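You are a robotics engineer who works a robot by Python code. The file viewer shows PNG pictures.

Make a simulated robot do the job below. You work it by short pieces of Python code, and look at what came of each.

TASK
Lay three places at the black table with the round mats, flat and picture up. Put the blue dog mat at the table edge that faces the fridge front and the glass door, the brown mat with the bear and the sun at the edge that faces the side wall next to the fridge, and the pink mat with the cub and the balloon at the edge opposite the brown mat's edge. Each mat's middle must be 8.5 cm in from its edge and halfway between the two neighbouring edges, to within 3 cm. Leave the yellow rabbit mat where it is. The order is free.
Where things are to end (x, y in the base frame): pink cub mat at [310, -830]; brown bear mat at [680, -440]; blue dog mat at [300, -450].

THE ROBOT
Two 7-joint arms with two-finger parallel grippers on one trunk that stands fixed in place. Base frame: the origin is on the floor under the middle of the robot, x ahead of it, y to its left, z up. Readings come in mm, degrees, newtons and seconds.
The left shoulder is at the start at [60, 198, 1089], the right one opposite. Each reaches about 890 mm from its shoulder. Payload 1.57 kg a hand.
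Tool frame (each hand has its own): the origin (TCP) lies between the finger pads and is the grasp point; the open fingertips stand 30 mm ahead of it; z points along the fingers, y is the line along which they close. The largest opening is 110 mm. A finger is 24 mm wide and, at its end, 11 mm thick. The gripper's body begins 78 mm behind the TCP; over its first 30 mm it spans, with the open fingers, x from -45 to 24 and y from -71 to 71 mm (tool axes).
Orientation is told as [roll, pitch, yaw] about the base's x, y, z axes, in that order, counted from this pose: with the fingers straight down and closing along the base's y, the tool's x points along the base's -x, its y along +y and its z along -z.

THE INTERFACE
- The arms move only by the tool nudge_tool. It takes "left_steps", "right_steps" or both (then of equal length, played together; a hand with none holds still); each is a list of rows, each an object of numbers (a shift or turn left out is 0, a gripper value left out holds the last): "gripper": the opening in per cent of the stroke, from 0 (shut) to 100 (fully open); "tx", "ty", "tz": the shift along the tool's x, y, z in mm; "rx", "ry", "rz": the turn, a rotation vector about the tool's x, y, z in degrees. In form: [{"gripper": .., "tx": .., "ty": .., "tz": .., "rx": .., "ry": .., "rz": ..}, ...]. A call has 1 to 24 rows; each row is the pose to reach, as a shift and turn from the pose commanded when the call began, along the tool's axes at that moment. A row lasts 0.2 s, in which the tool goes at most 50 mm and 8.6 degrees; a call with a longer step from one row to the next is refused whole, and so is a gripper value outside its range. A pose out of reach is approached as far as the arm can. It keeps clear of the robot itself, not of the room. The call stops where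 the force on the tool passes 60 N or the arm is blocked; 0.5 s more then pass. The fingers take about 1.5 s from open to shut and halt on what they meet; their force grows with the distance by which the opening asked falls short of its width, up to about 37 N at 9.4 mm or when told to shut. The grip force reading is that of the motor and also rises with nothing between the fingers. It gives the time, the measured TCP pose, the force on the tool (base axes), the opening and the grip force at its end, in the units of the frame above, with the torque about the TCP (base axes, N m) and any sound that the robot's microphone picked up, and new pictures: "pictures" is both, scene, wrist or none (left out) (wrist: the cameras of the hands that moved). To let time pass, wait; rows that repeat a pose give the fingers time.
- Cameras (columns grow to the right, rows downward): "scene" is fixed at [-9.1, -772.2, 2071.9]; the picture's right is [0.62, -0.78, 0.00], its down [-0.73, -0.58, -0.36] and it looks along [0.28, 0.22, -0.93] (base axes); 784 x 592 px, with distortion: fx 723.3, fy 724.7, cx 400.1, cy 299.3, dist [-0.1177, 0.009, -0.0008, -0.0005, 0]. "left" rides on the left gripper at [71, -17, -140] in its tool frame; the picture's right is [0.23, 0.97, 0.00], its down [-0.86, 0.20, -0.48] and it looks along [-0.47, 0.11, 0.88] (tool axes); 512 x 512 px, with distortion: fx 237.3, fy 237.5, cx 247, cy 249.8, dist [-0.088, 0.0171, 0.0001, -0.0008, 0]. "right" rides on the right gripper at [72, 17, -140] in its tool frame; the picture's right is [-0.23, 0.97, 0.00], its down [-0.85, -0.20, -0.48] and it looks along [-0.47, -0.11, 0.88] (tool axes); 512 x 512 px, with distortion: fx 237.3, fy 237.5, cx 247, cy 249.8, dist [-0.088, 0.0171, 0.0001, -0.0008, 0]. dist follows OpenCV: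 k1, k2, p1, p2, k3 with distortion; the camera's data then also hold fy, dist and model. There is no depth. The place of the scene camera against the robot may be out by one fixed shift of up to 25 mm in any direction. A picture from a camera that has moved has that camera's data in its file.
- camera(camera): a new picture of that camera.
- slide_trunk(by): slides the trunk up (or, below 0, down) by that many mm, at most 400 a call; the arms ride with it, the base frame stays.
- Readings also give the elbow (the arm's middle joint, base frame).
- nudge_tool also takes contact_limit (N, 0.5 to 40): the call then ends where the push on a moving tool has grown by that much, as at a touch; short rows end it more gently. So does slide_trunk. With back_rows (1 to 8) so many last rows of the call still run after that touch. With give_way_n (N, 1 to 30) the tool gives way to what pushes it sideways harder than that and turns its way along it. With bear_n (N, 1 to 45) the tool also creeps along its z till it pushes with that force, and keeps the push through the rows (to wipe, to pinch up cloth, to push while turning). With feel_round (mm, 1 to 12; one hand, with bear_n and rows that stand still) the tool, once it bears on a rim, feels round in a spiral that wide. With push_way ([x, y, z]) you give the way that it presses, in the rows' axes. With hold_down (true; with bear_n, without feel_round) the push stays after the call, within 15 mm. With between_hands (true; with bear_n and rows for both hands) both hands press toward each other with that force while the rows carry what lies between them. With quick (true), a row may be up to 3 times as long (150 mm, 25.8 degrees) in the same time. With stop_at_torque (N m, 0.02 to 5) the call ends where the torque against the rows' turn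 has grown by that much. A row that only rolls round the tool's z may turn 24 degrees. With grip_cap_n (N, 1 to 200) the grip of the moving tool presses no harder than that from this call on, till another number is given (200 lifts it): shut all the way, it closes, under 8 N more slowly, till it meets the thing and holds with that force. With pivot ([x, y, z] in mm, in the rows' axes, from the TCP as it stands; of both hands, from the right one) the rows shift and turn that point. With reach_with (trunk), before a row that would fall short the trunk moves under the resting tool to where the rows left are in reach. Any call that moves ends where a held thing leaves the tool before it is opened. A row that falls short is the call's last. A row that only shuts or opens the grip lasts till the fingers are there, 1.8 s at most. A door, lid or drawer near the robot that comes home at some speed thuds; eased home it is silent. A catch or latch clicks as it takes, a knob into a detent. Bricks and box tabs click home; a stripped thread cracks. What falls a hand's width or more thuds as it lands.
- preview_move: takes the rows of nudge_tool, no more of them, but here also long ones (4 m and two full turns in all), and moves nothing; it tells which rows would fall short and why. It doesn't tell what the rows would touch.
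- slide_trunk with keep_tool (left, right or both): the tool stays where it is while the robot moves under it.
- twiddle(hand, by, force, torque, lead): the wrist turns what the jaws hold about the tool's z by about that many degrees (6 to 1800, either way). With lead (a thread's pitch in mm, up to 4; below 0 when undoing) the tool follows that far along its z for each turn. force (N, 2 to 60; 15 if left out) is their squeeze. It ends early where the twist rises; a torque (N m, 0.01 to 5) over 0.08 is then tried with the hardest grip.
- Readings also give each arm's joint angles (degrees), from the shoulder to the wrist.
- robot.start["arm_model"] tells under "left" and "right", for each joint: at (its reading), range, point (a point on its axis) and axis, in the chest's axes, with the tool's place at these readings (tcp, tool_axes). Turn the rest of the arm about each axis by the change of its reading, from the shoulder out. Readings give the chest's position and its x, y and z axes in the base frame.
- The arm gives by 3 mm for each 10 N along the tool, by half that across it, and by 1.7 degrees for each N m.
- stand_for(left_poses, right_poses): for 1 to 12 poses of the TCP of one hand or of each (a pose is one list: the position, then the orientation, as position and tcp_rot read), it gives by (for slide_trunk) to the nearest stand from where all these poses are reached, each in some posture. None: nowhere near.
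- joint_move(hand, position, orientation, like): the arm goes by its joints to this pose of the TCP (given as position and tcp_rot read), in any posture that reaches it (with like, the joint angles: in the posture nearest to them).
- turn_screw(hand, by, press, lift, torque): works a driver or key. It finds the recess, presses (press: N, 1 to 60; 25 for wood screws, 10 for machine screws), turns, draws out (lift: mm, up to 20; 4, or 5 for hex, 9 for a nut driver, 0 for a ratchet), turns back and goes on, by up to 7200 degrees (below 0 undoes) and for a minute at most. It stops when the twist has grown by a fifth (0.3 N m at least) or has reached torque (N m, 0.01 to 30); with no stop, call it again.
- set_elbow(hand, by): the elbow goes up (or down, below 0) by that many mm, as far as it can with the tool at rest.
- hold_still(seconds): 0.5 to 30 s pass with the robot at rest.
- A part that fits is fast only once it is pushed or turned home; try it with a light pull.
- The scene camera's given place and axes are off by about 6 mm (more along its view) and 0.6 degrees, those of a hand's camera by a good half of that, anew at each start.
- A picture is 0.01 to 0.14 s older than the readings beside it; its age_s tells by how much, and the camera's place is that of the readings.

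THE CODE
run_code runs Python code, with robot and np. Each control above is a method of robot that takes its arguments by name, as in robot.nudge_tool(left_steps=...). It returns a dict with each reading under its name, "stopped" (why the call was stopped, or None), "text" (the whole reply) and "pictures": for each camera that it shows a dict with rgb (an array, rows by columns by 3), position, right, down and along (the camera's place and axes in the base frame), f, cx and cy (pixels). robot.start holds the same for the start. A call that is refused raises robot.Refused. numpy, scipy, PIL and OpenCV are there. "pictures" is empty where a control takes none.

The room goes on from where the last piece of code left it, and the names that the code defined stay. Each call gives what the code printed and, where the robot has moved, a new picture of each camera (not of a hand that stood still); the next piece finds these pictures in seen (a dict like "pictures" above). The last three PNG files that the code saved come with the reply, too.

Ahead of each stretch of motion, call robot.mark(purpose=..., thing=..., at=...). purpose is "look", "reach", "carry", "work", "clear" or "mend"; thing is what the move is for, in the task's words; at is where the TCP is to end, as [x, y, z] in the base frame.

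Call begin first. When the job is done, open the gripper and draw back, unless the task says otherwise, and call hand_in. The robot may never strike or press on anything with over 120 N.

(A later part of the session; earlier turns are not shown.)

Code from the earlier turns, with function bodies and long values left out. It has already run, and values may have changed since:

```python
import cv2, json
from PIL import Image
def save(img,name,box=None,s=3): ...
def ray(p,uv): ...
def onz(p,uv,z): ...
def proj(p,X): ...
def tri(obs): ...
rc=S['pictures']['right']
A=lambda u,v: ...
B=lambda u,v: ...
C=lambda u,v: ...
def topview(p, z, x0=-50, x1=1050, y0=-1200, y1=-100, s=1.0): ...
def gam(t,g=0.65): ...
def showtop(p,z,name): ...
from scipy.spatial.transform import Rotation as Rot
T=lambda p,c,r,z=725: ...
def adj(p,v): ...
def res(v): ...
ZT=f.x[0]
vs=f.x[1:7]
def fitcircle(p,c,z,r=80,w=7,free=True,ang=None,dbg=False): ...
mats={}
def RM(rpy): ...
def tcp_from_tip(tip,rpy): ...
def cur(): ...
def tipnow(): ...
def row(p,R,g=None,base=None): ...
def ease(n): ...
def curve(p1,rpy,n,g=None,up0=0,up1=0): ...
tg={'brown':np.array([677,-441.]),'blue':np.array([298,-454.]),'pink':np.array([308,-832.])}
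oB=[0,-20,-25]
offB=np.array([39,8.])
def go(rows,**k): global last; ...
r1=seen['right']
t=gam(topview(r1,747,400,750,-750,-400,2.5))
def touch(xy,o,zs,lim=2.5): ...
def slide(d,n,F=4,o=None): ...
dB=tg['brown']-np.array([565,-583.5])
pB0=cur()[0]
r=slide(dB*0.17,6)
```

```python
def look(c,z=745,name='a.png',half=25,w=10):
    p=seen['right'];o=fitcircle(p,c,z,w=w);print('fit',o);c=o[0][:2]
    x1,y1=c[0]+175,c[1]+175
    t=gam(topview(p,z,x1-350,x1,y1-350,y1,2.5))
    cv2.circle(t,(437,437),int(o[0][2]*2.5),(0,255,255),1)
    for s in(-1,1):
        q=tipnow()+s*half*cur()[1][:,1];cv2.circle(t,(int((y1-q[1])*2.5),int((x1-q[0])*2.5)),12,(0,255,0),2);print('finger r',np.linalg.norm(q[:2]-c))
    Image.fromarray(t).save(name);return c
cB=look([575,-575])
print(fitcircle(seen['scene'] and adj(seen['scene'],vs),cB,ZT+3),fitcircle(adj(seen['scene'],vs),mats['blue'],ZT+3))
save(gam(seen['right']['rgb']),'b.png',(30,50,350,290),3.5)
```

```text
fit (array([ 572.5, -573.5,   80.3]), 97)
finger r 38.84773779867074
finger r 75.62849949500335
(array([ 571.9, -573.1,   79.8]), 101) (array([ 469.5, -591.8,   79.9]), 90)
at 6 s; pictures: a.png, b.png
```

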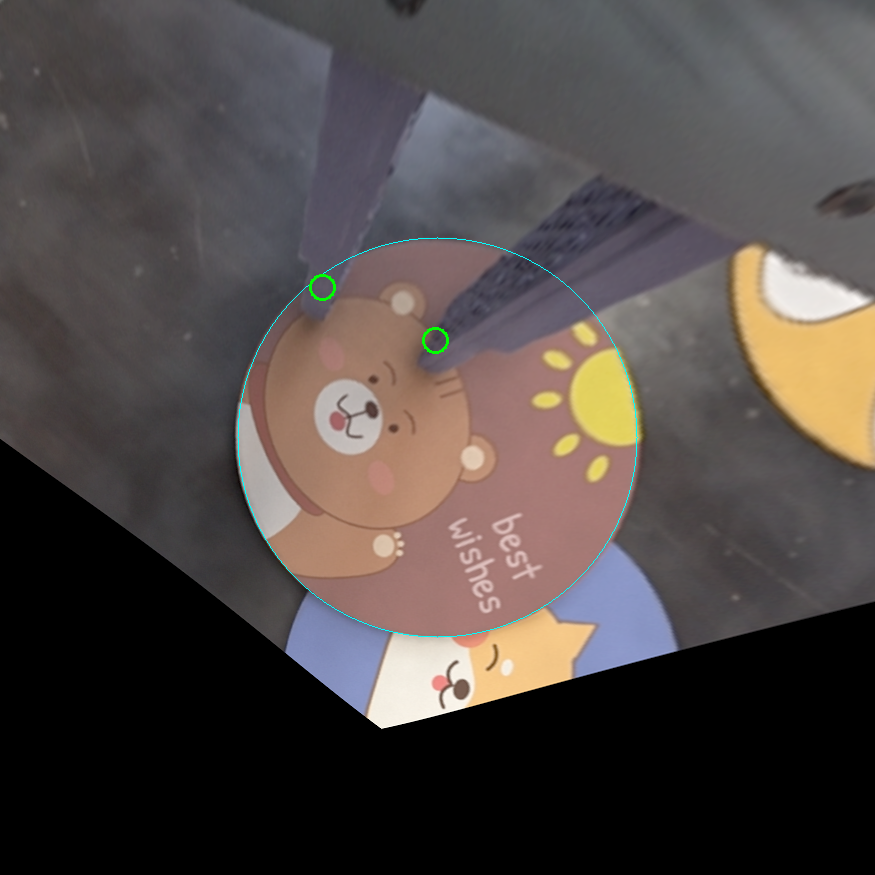

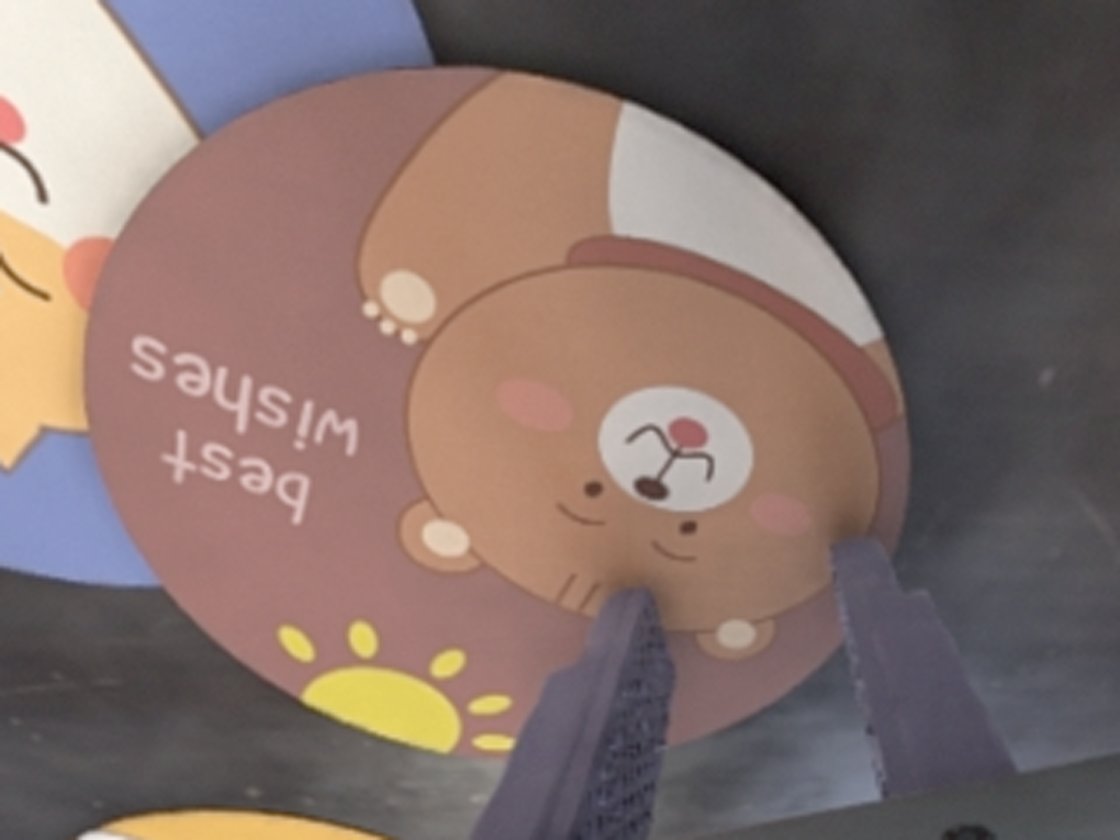

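```python
def slide(d,n,F=8,o=None,pre=0,**k):
    p0,Rc=cur()
    return go([dict(tx=0.)]*pre+curve(p0+np.r_[d,0],o,n),bear_n=F,push_way=(Rc.T@[0,0,-1.]).tolist(),**k)
dB=tg['brown']-cB
robot.mark(purpose='carry',thing='brown bear mat',at=(cur()[0]+np.r_[dB,0]).tolist())
r=slide(dB*0.15,6,F=9,pre=2,hold_down=True,pictures='wrist')
seen['right']=r['pictures']['right'];cB2=look(cB+dB*.11,w=14);print(dB*.15,cB2-cB)
```

```text
stop: None tcp [629.1, -527.0, 781.1] [-0.1, -20.2, -25.1] tip [ 638.5 -531.4  752.9] F [-0.6, -2.0, 7.1] T [-0.28, 0.05, 0.02] w 39.3 t 8.7
fit (array([ 574., -572.,   80.]), 84)
finger r 56.74227284091244
finger r 98.11568711534416
[15.7 19.9] [1.5 1.5]
at 9 s; pictures: scene, right, a.png
```

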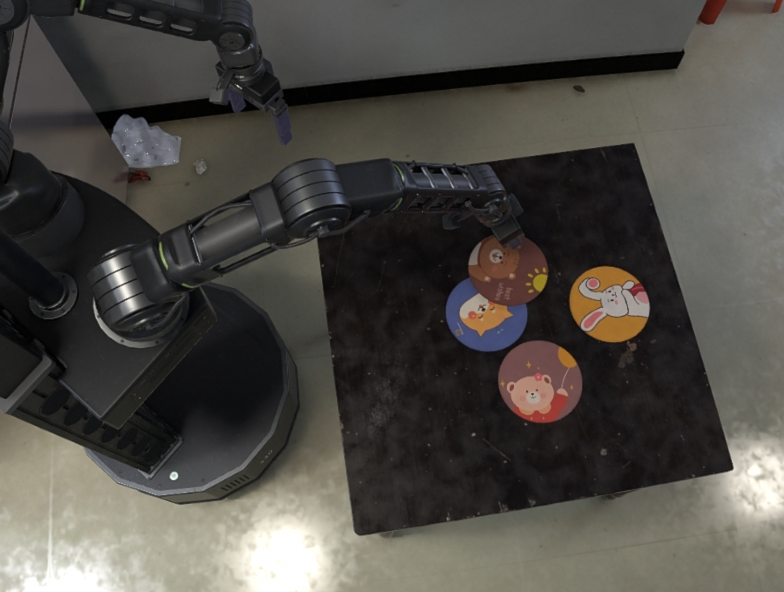

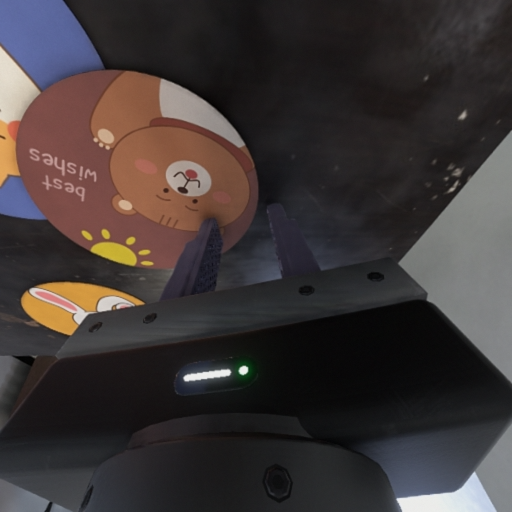

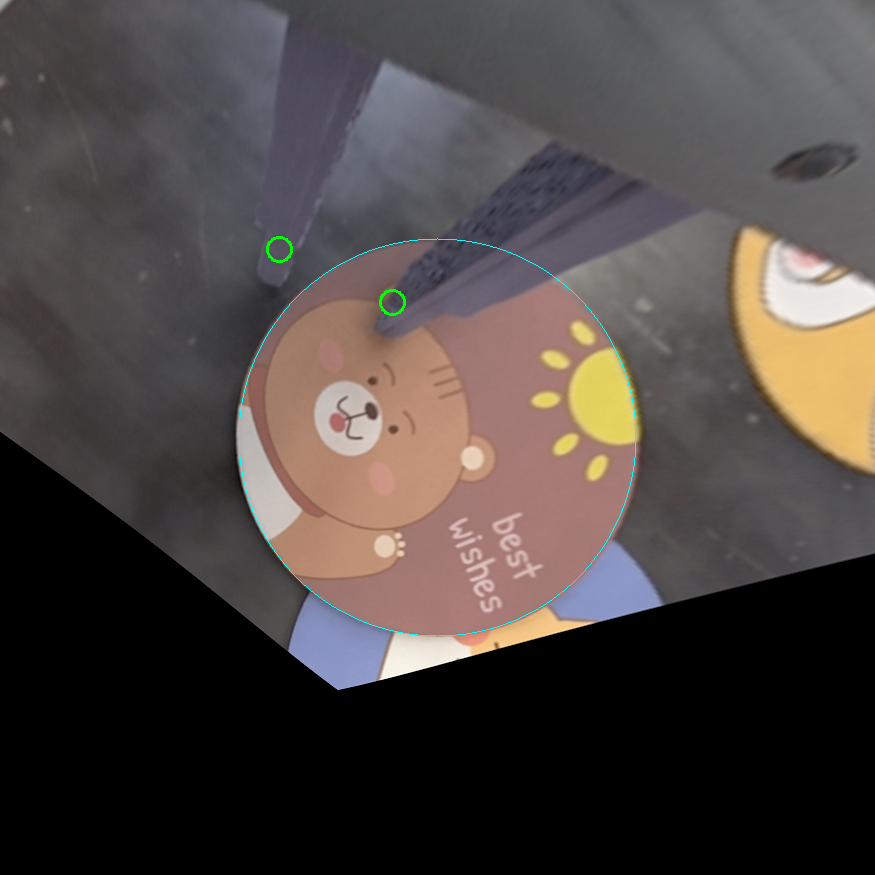

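```python
r3=seen['right']
save(gam(r3['rgb'],.5),'a.png',(0,180,320,340),4)
save(gam(rc['rgb'],.5),'b.png',(120,180,380,310),5)
save(gam(r1['rgb'],.5),'c.png',(0,130,200,330),6)
```

```text
at 9 s; pictures: a.png, b.png, c.png
```

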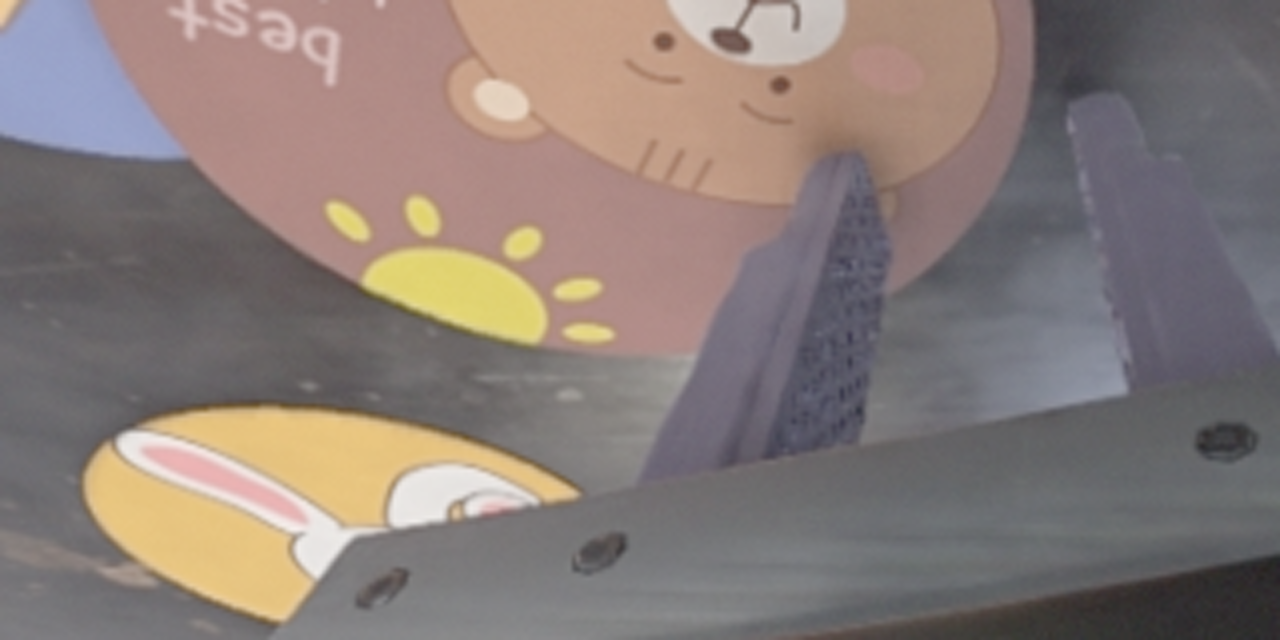

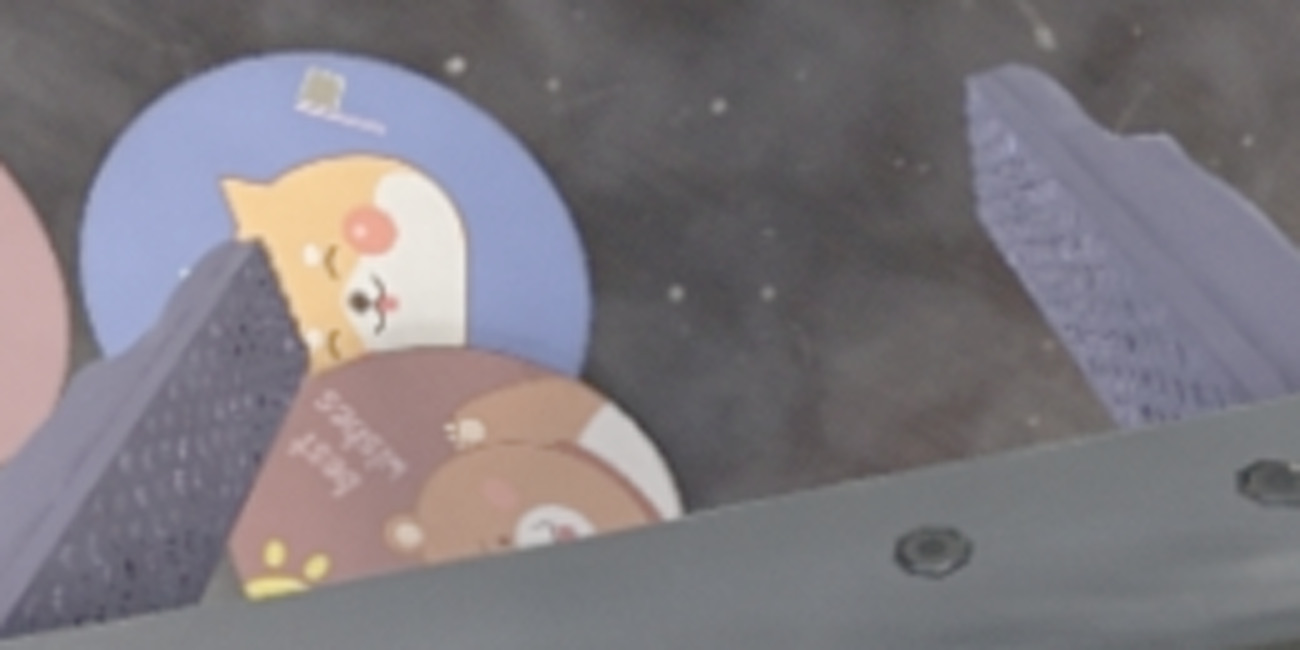

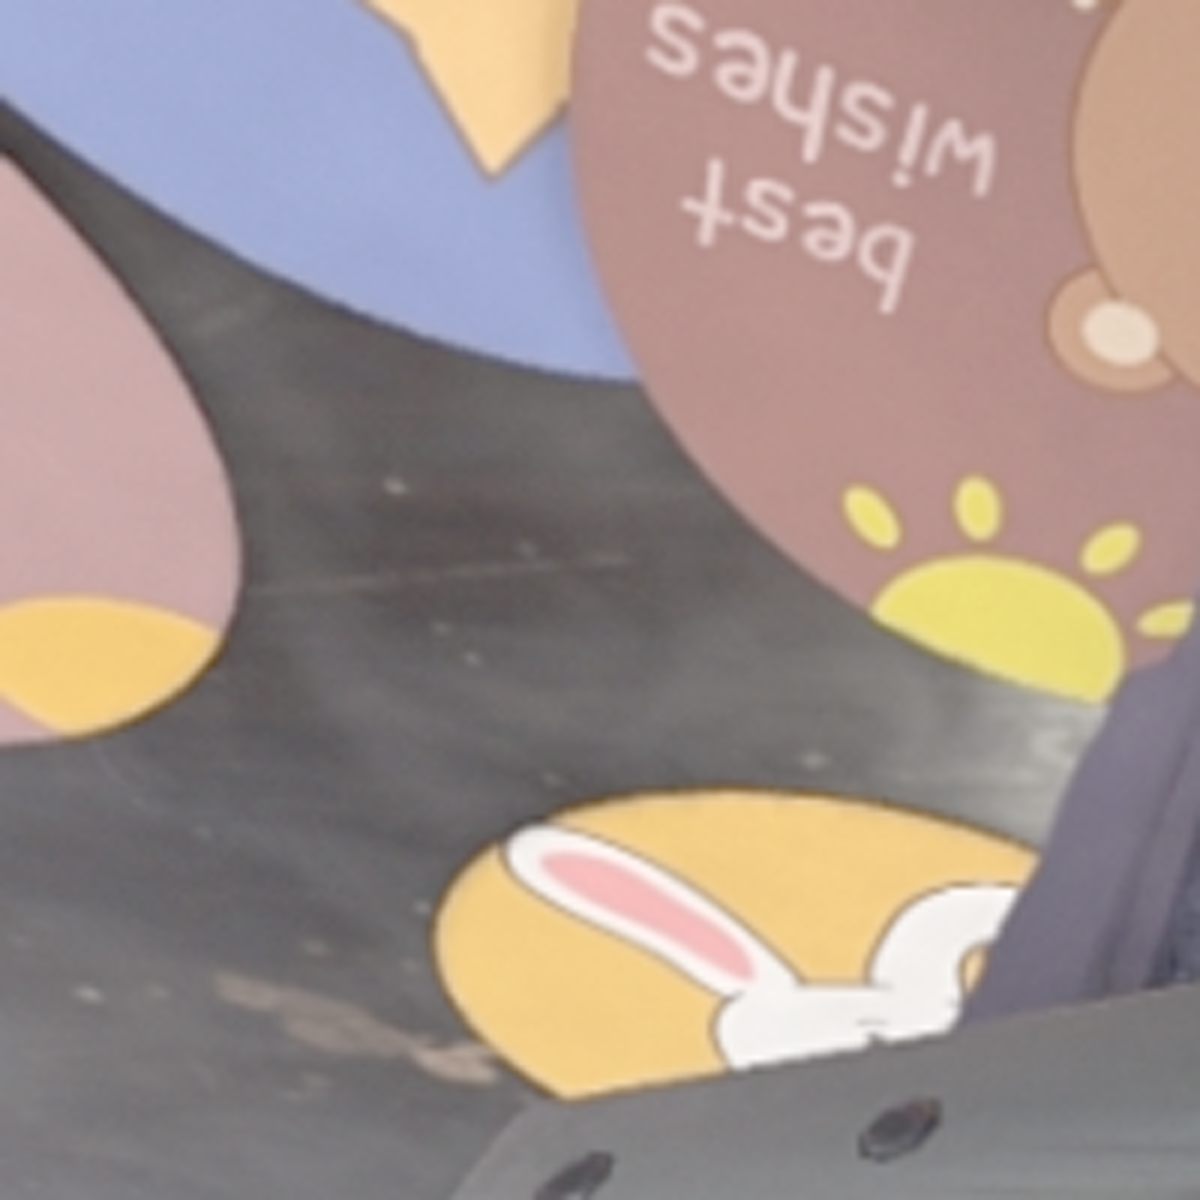

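```python
U=lambda a:np.array([np.cos(np.radians(a)),np.sin(np.radians(a))])
cB=np.array([574,-572.]);cBl=np.array([471,-591.]);cP=mats['pink']
oB=[0,1,29];oBl=[0,-10,-38];oP=[0,0,-113]
poses=[(tipnow()+[-10,-5,25],[0,-18,-20]),(np.r_[cB-77*U(29),765],oB),(np.r_[cB-77*U(29),746],oB),(np.r_[tg['brown']-70*U(29),743],oB),(np.r_[tg['brown']-85*U(29),775],oB),
(np.r_[cBl-92*U(142),746],oBl),(np.r_[tg['blue']-84*U(142),746],oBl),(np.r_[cP-77*U(247),765],oP),(np.r_[cP-77*U(247),743],oP),(np.r_[tg['pink']-70*U(247),743],oP)]
print(robot.preview_move(right_steps=[row(tcp_from_tip(t,o),RM(o)) for t,o in poses])['text'])
print(fitcircle(adj(seen['scene'],vs),cBl,ZT+3))
```

```text
every row is in reach
(array([ 471.6, -591.2,   79.7]), 89)
at 9 s; pictures: scene
```

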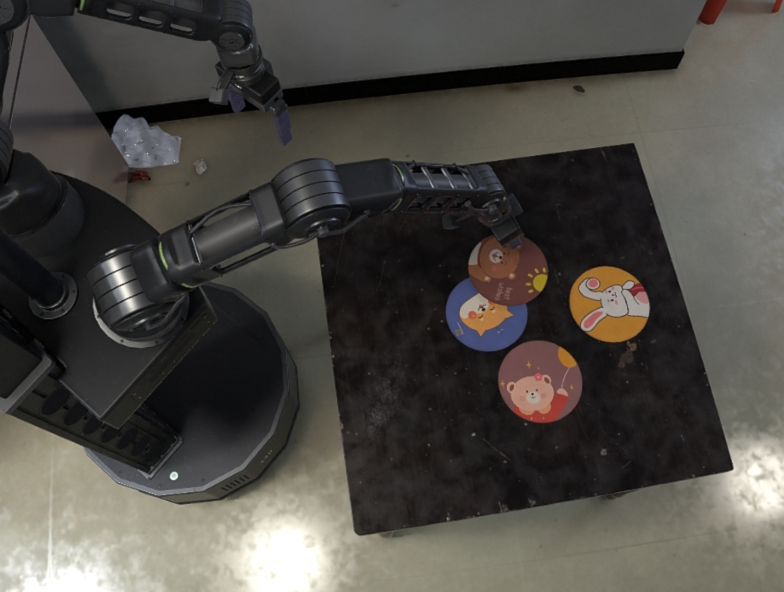

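```python
p=tcp_from_tip(np.r_[cB-78*U(29),759],oB)
robot.mark(purpose='mend',thing='brown bear mat',at=(p-[0,0,12]).tolist())
rows=curve(p,oB,11,g=100,up0=45,up1=35)
rows[0].pop('gripper')
r=go(rows,pictures='wrist');seen['right']=r['pictures']['right'];_=look(cB,half=59)
```

```text
stop: None tcp [506.0, -608.6, 784.2] [0.5, 0.6, 29.3] tip [ 505.6 -608.5  754.2] F [0.5, -0.7, -0.3] T [0.01, 0.01, 0.04] w 109.8 t 11.7
fit (array([ 576.5, -570.8,   81.6]), 44)
finger r 98.6053667965838
finger r 100.6633982454631
at 12 s; pictures: scene, right, a.png
```

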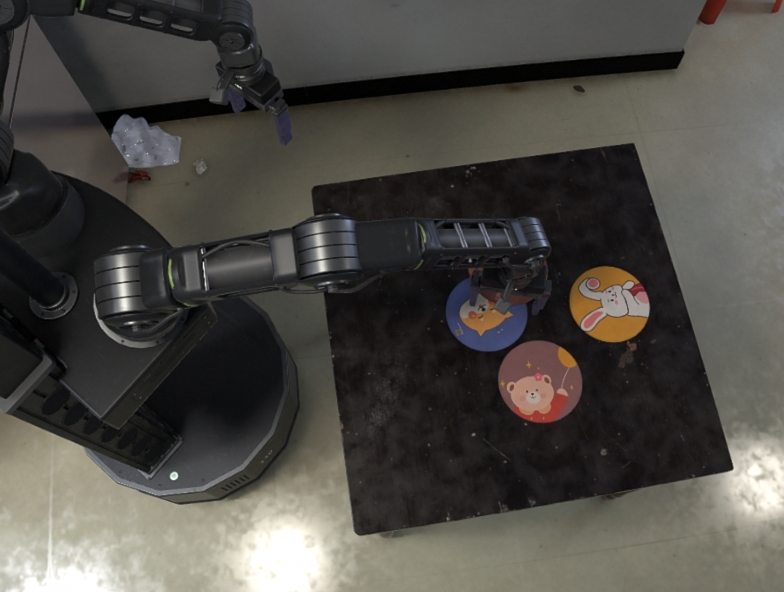

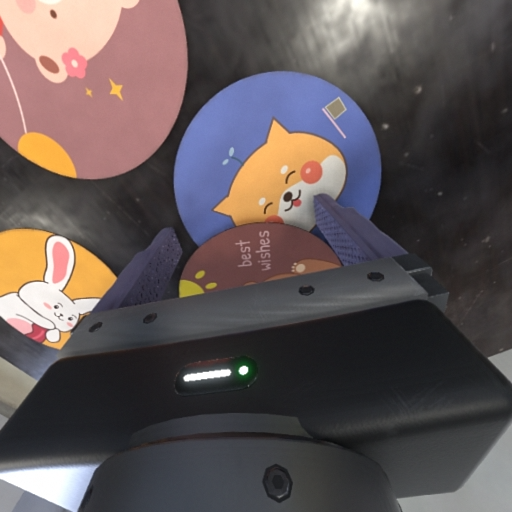

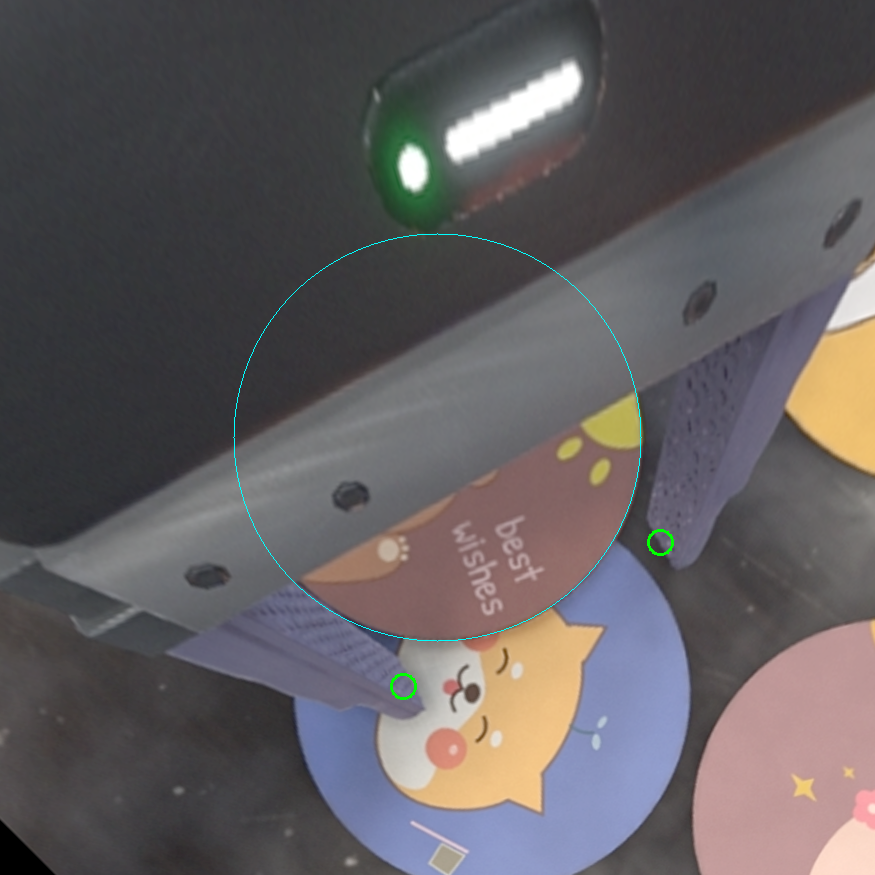

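```python
robot.mark(purpose='reach',thing='brown bear mat',at=(cur()[0]-[0,0,8]).tolist())
r=touch(tipnow()[:2],oB,list(np.arange(752.5,738,-1.5)),lim=2)
zBlueTop=tipnow()[2]
if r['stopped'] and zBlueTop<751:
    endB=tg['brown']-70*U(29)
    robot.mark(purpose='carry',thing='brown bear mat',at=tcp_from_tip(np.r_[endB,744],oB).tolist())
    uB=(tg['brown']-cB)/np.linalg.norm(tg['brown']-cB)
    r=slide(cB+30*uB-70*U(29)-tipnow()[:2],8,F=2,pictures='wrist')
    seen['right']=r['pictures']['right'];_=look(cB+30*uB,half=59);print(fitcircle(seen['right'],cBl,744))
```

```text
stop: stopped in row 5 (right hand): the force on the tool changed by as much as was asked; the commanded pose now lies on the row's line, as far along as the tool got tcp [507.5, -609.3, 778.8] [-0.1, 1.2, 28.7] tip [ 507.  -609.6  748.8] F [-1.3, 0.7, 1.0] T [0.07, 0.05, 0.03] w 109.8 t 13.2
stop: None tcp [531.2, -581.0, 777.9] [-0.1, 1.3, 28.7] tip [ 530.6 -581.4  747.9] F [-1.4, -0.6, 2.6] T [0.14, 0.09, 0.07] w 109.8 t 15.1
fit (array([ 589. , -553.1,   77.7]), 45)
finger r 85.45471034003175
finger r 89.78765595919786
(array([ 480.7, -585.7,   79.9]), 87)
at 15 s; pictures: scene, right, a.png
```

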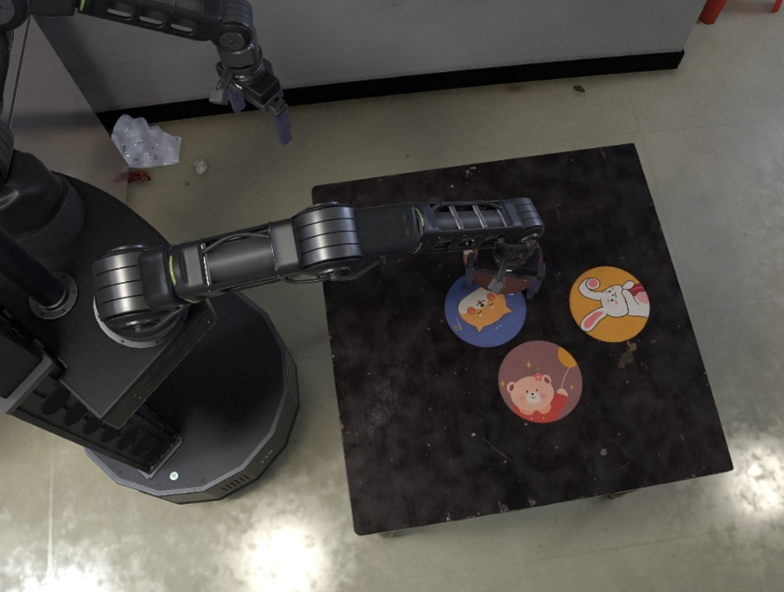

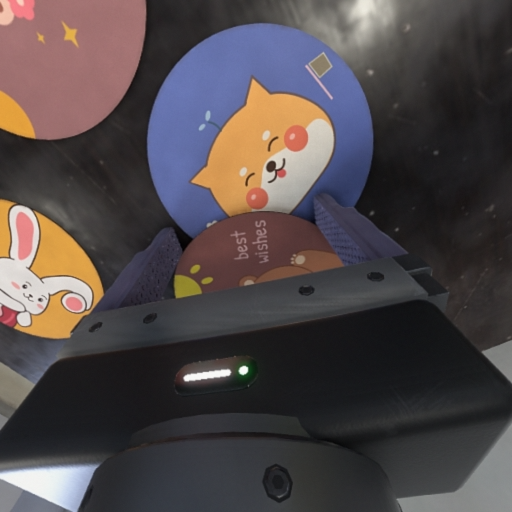

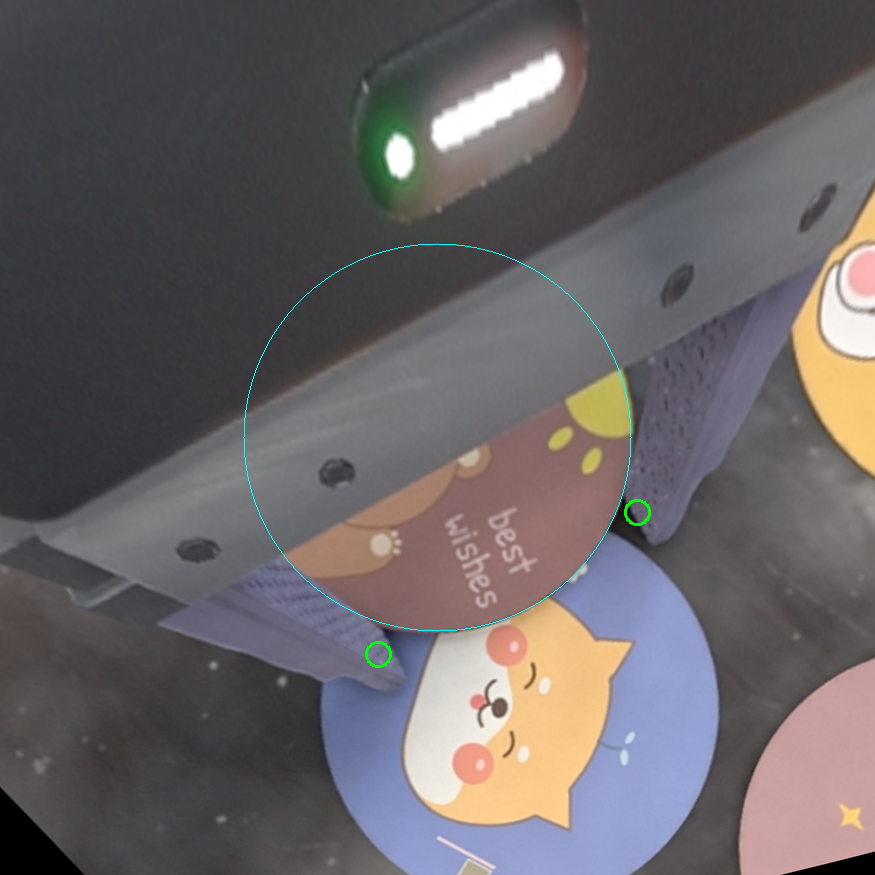

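```python
r=slide(cB+90*uB-70*U(29)-tipnow()[:2],12,F=2.5,pictures='wrist')
seen['right']=r['pictures']['right'];_=look(cB+90*uB,z=744,half=59);print(cB+90*uB,fitcircle(seen['right'],[488,-578],744,w=14))
```

```text
stop: None tcp [567.8, -534.6, 778.7] [0.2, 1.2, 28.9] tip [ 567.2 -534.8  748.7] F [-0.8, -1.7, 4.6] T [0.13, 0.16, 0.11] w 109.8 t 17.9
fit (array([ 628.2, -505.9,   78.4]), 42)
finger r 86.8859861569782
finger r 92.38976777568824
[ 629.6 -501.3] (array([ 498.8, -575.9,   68.2]), 29)
at 18 s; pictures: scene, right, a.png
```

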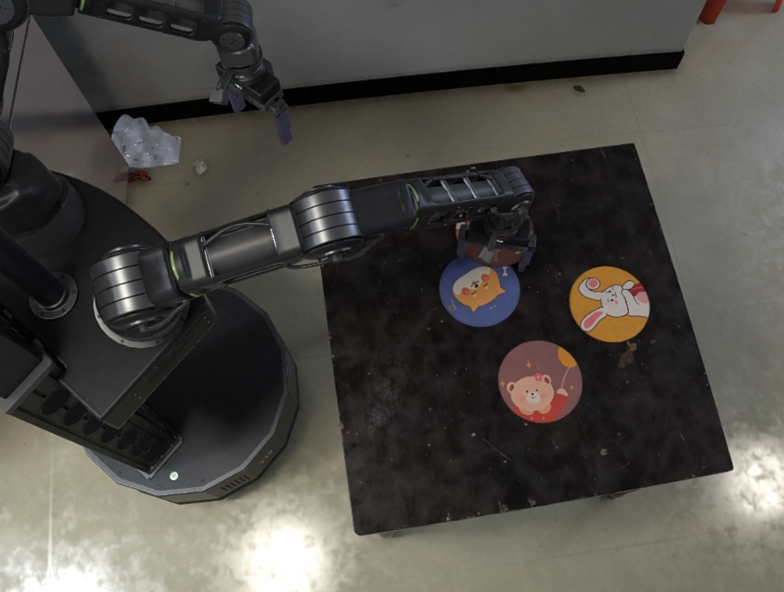

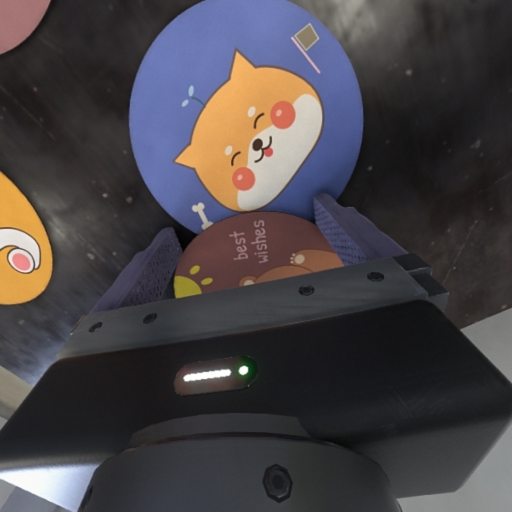

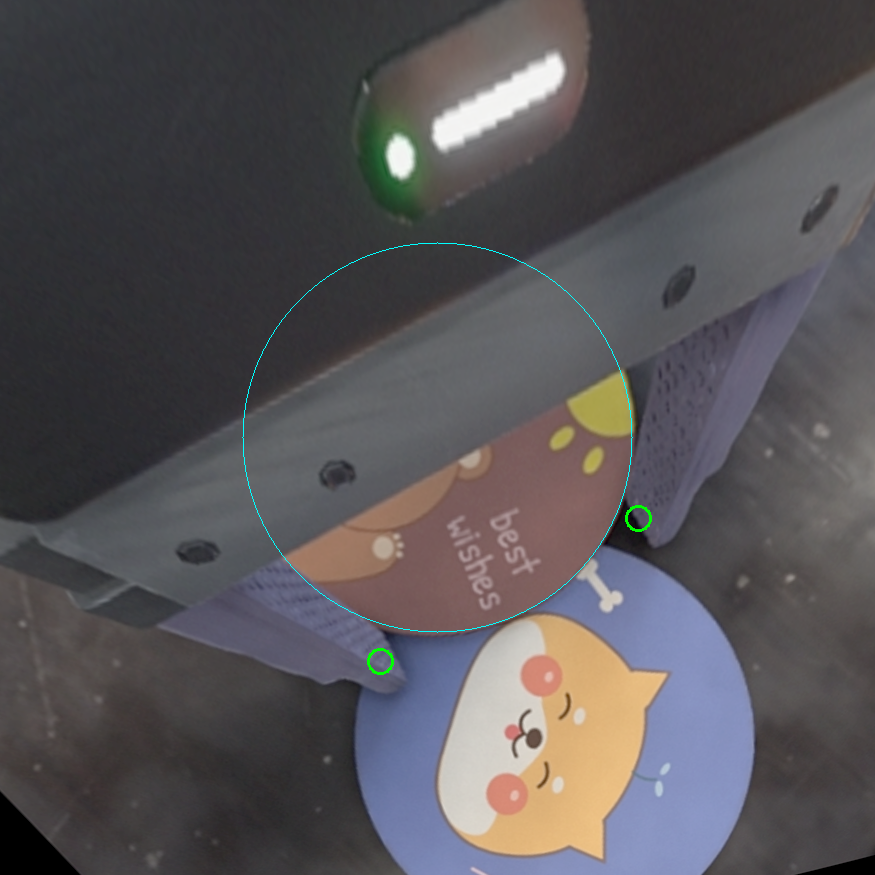

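```python
t0=tipnow();d=tg['brown']-np.array([62.6,29.8])-t0[:2];L=np.linalg.norm(d);u=d/L
ss=[0.3,1.5,4,9,15,21,26,30,33,36,39,43,49,57,65,72,77,L]
ro=[1.2,2.1,2.1,2.1,2.1,2.1,2.1,1.5,0.8,0.2]+[0]*8
rows=[row(tcp_from_tip(t0+np.r_[s*u,0],[a,1,29]),RM([a,1,29])) for s,a in zip(ss,ro)]
r=go(rows,bear_n=2.5,push_way=(cur()[1].T@[0,0,-1.]).tolist(),pictures='wrist')
seen['right']=r['pictures']['right'];_=look(tg['brown'],z=743,half=59)
```

```text
stop: None tcp [615.1, -471.4, 776.1] [-0.3, 1.0, 28.9] tip [ 614.7 -471.8  746.1] F [-2.0, -1.0, 0.5] T [0.02, 0.05, 0.06] w 109.8 t 21.9
fit (array([ 674.6, -439.8,   79.9]), 43)
finger r 89.3219765806684
finger r 90.53990042295541
at 22 s; pictures: scene, right, a.png
```

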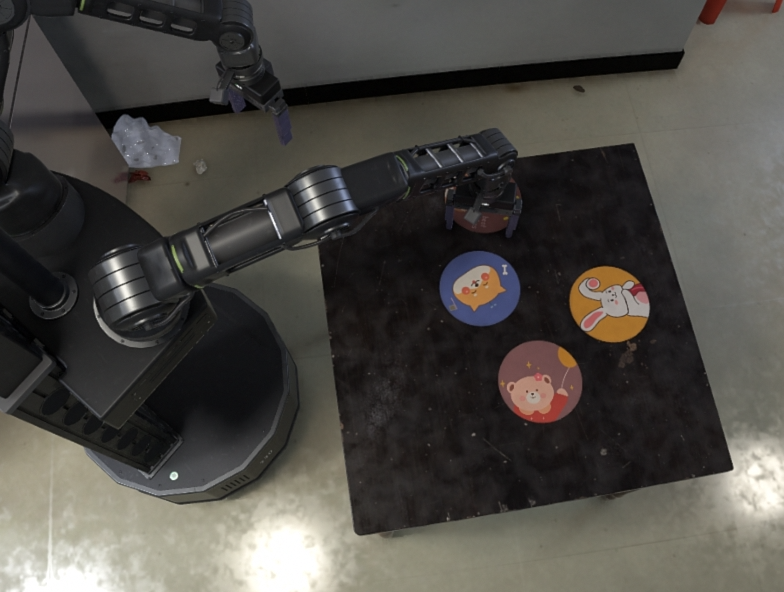

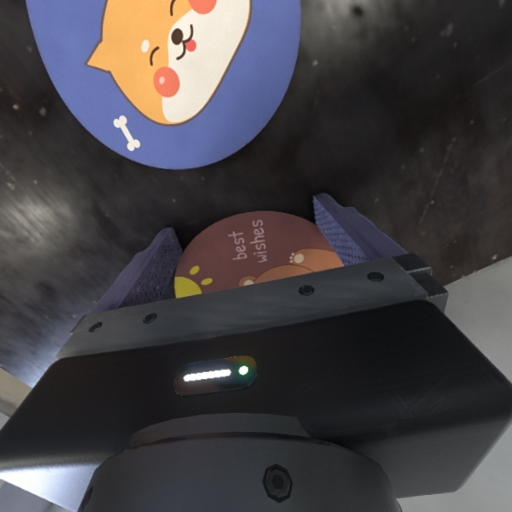

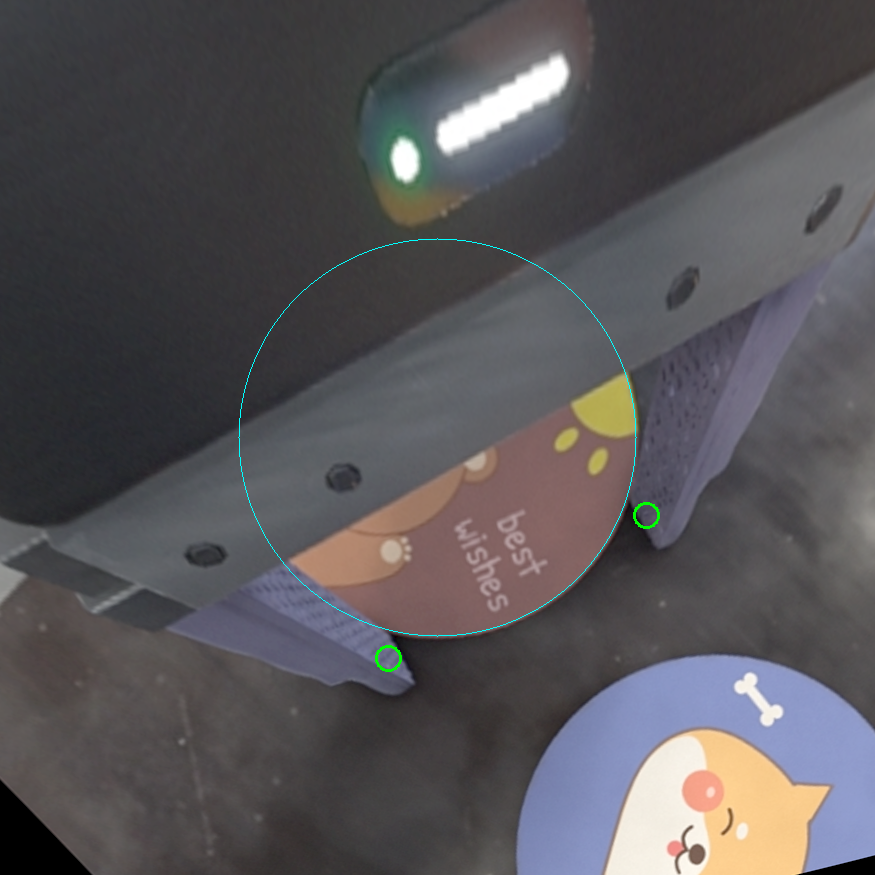

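```python
o1=fitcircle(adj(seen['scene'],vs),[510,-550],ZT+3);o2=fitcircle(seen['right'],[510,-550],743);print(o1,o2)
cBl=o1[0][:2];dBl=tg['blue']-cBl;aBl=np.degrees(np.arctan2(dBl[1],dBl[0]));oBl=[0,-3,aBl-180];print(aBl)
def hop(p1,rpy,n,c0,c1,g=None,delay=0.12):
    p0,Rc=cur();p1=np.array(p1,float);rv=Rot.from_matrix(Rc.T@RM(rpy)).as_rotvec();a=p0+c0;b=p1+c1;out=[]
    for s in np.arange(1,n+1)/n:
        w=np.clip((s-delay)/(1-delay),0,1);w=.5*w+.5*w*w*(3-2*w)
        out.append(row((1-s)**3*p0+3*s*(1-s)**2*a+3*s*s*(1-s)*b+s**3*p1,Rc@Rot.from_rotvec(rv*w).as_matrix(),g))
    return out
xy=cBl-78*U(aBl);p=tcp_from_tip(np.r_[xy,756],oBl)
robot.mark(purpose='reach',thing='blue dog mat',at=(p-[0,0,10]).tolist())
r=go(hop(p,oBl,10,np.r_[-25*U(40),30],[0,0,30]),pictures='wrist');seen['right']=r['pictures']['right'];_=look(cBl,z=744,half=59)
```

```text
(array([ 505.6, -550.7,   79.9]), 120) (array([ 507.5, -551.6,   80.2]), 67)
155.01886458339547
stop: None tcp [576.3, -582.4, 785.3] [0.0, -3.1, -25.0] tip [ 577.8 -583.1  755.3] F [0.0, 0.5, -0.8] T [0.01, -0.01, 0.01] w 109.8 t 24.3
fit (array([ 506.5, -550.3,   79.6]), 88)
finger r 97.9562585967027
finger r 98.40246181386733
at 24 s; pictures: scene, right, a.png
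```

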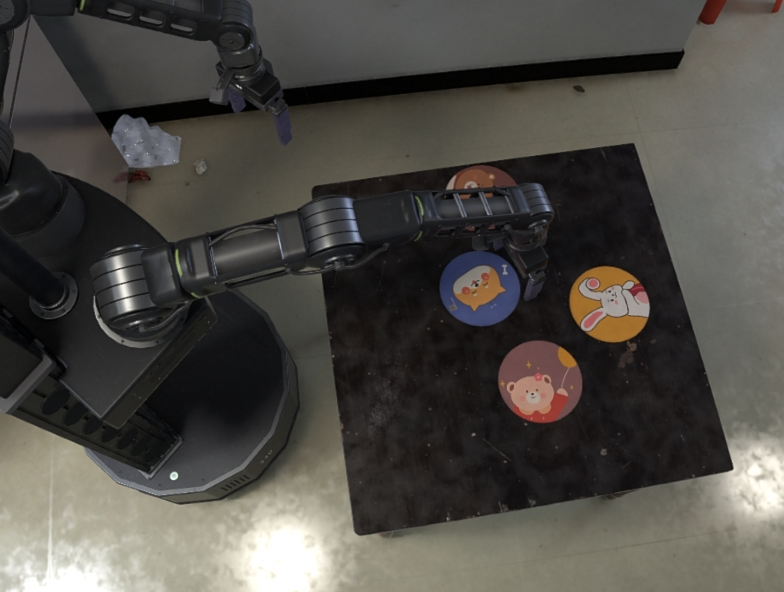

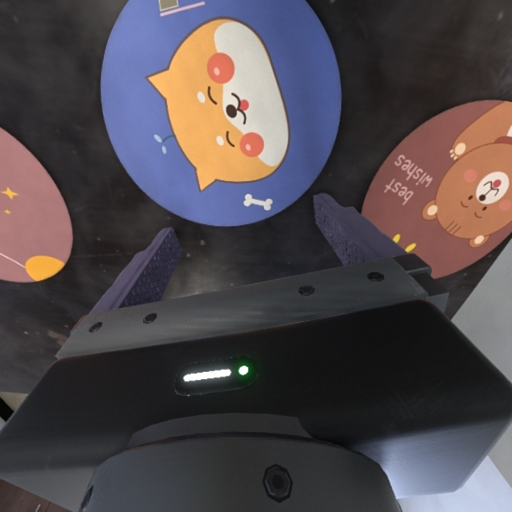

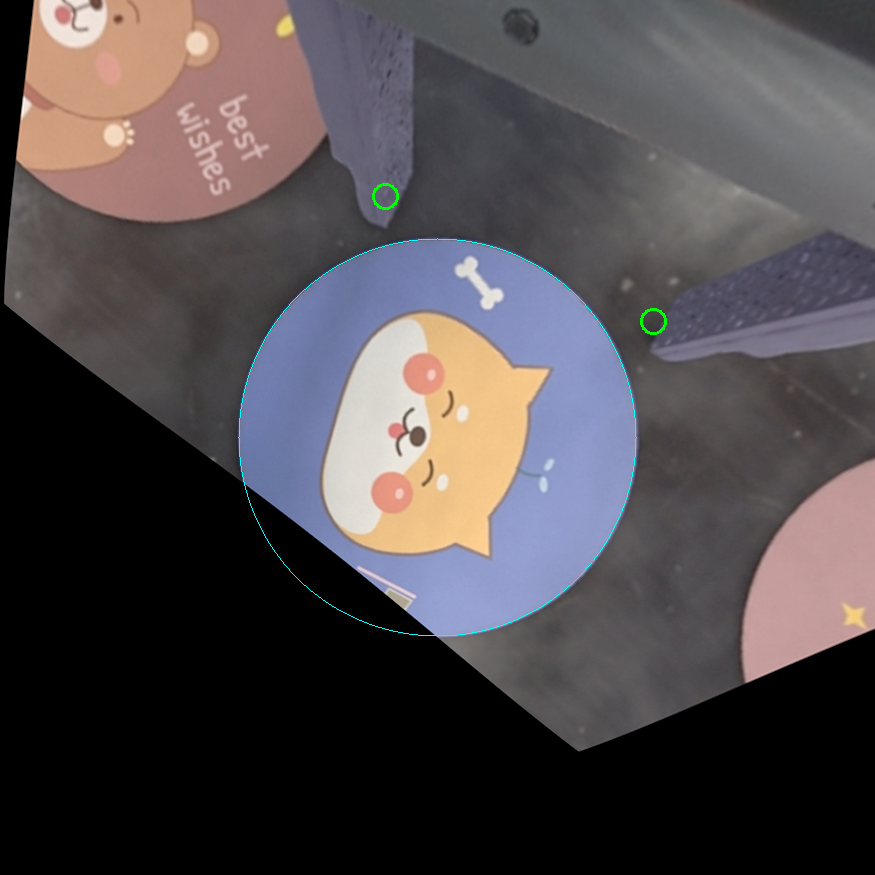

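```python
r=touch(tipnow()[:2],oBl,[752,749.5]+list(np.arange(748,738,-1.5)),lim=2)
if r['stopped'] and tipnow()[2]<748.3:
    end=tg['blue']-69*U(aBl)
    robot.mark(purpose='carry',thing='blue dog mat',at=tcp_from_tip(np.r_[end,746],oBl).tolist())
    r=slide(end-tipnow()[:2],24,F=3,pictures='wrist')
    seen['right']=r['pictures']['right'];_=look(tg['blue'],z=743.5,half=59)
```

```text
stop: stopped in row 6 (right hand): the force on the tool changed by as much as was asked; the commanded pose now lies on the row's line, as far along as the tool got tcp [575.6, -583.7, 777.1] [-0.1, -3.1, -24.9] tip [ 577.  -584.4  747.1] F [-0.4, -1.3, 0.5] T [0.1, -0.02, -0.01] w 109.8 t 25.9
stop: None tcp [359.9, -479.5, 776.0] [0.0, -3.0, -24.9] tip [ 361.3 -480.2  746. ] F [0.7, -0.6, 4.9] T [-0.12, 0.1, 0.03] w 109.7 t 31.1
fit (array([ 296.3, -452.3,   80.1]), 90)
finger r 90.7771655735886
finger r 93.4422337915095
at 31 s; pictures: scene, right, a.png
```

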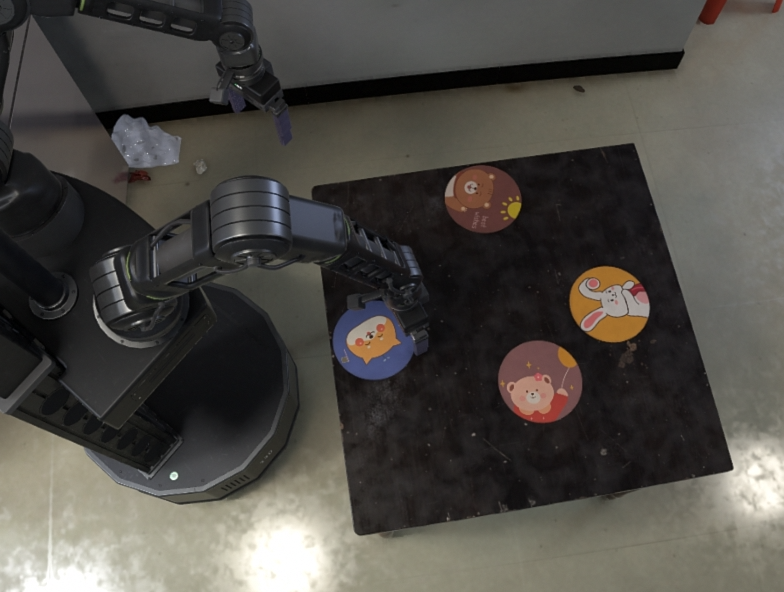

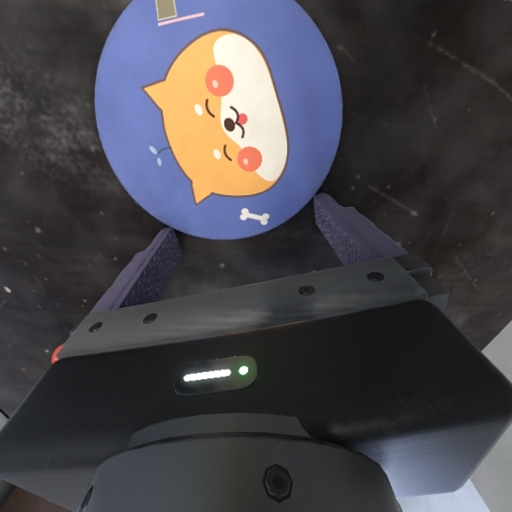

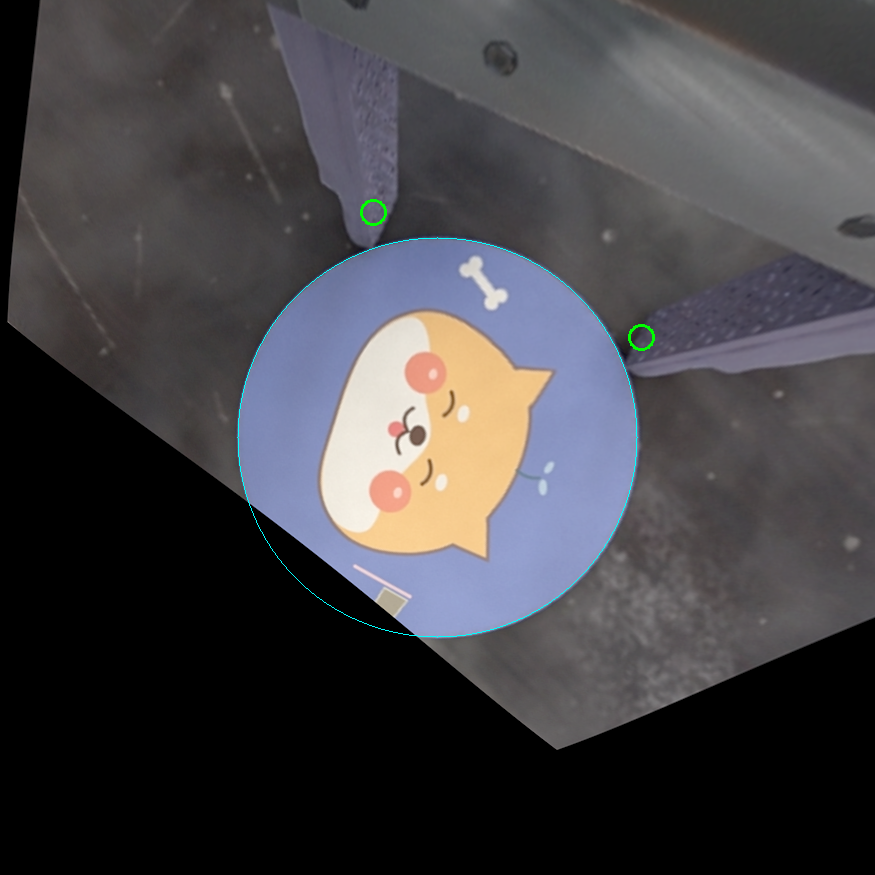

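```python
s2=adj(seen['scene'],vs)
for k,c in [('brown',tg['brown']),('blue',tg['blue']),('pink',cP),('yellow',mats['yellow'])]:print(k,fitcircle(s2,c,ZT+3))
for ph in (235,240,244):
    o=[0,0.5,ph-360]
    poses=[(np.r_[cP-78*U(ph),760],o),(np.r_[cP-78*U(ph),744],o),(np.r_[tg['pink']-68*U(ph),743],o)]
    print(ph,np.linalg.norm(tg['pink']-66*U(ph)-[60,-198]),robot.preview_move(right_steps=[row(tcp_from_tip(t,o),RM(o)) for t,o in poses])['text'])
```

```text
brown (array([ 672.1, -439.3,   79.9]), 109)
blue (array([ 293.4, -453.3,   79.4]), 85)
pink (array([ 422.4, -752.2,   80. ]), 120)
yellow (array([ 636.4, -773.1,   79.9]), 117)
235 646.5596661855197 every row is in reach
240 641.644812967492 every row is in reach
244 637.9249499075911 every row is in reach
at 31 s; pictures: scene
```

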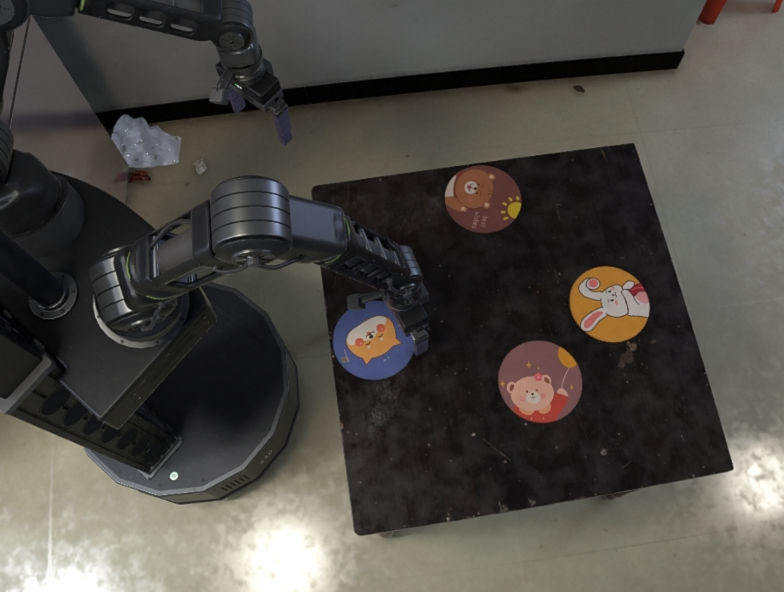

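```python
ph=245;oP=[0,0.5,ph-360];cP=np.array([423.5,-752.5])
p=tcp_from_tip(np.r_[cP-78*U(ph),758],oP)
robot.mark(purpose='reach',thing='pink cub mat',at=(p-[0,0,12]).tolist())
r=go(hop(p,oP,16,np.r_[-40*U(aBl-10),45],[0,10,35]),pictures='wrist');seen['right']=r['pictures']['right'];_=look(cP,z=743.5,half=59)
```

```text
stop: None tcp [455.2, -683.7, 788.0] [0.1, 0.7, -115.1] tip [ 455.4 -683.4  758. ] F [0.3, 0.1, -0.4] T [0.04, 0.0, 0.03] w 109.8 t 34.7
fit (array([ 423.6, -747.9,   79.4]), 50)
finger r 92.15645465730746
finger r 93.92935432037325
at 35 s; pictures: scene, right, a.png
```

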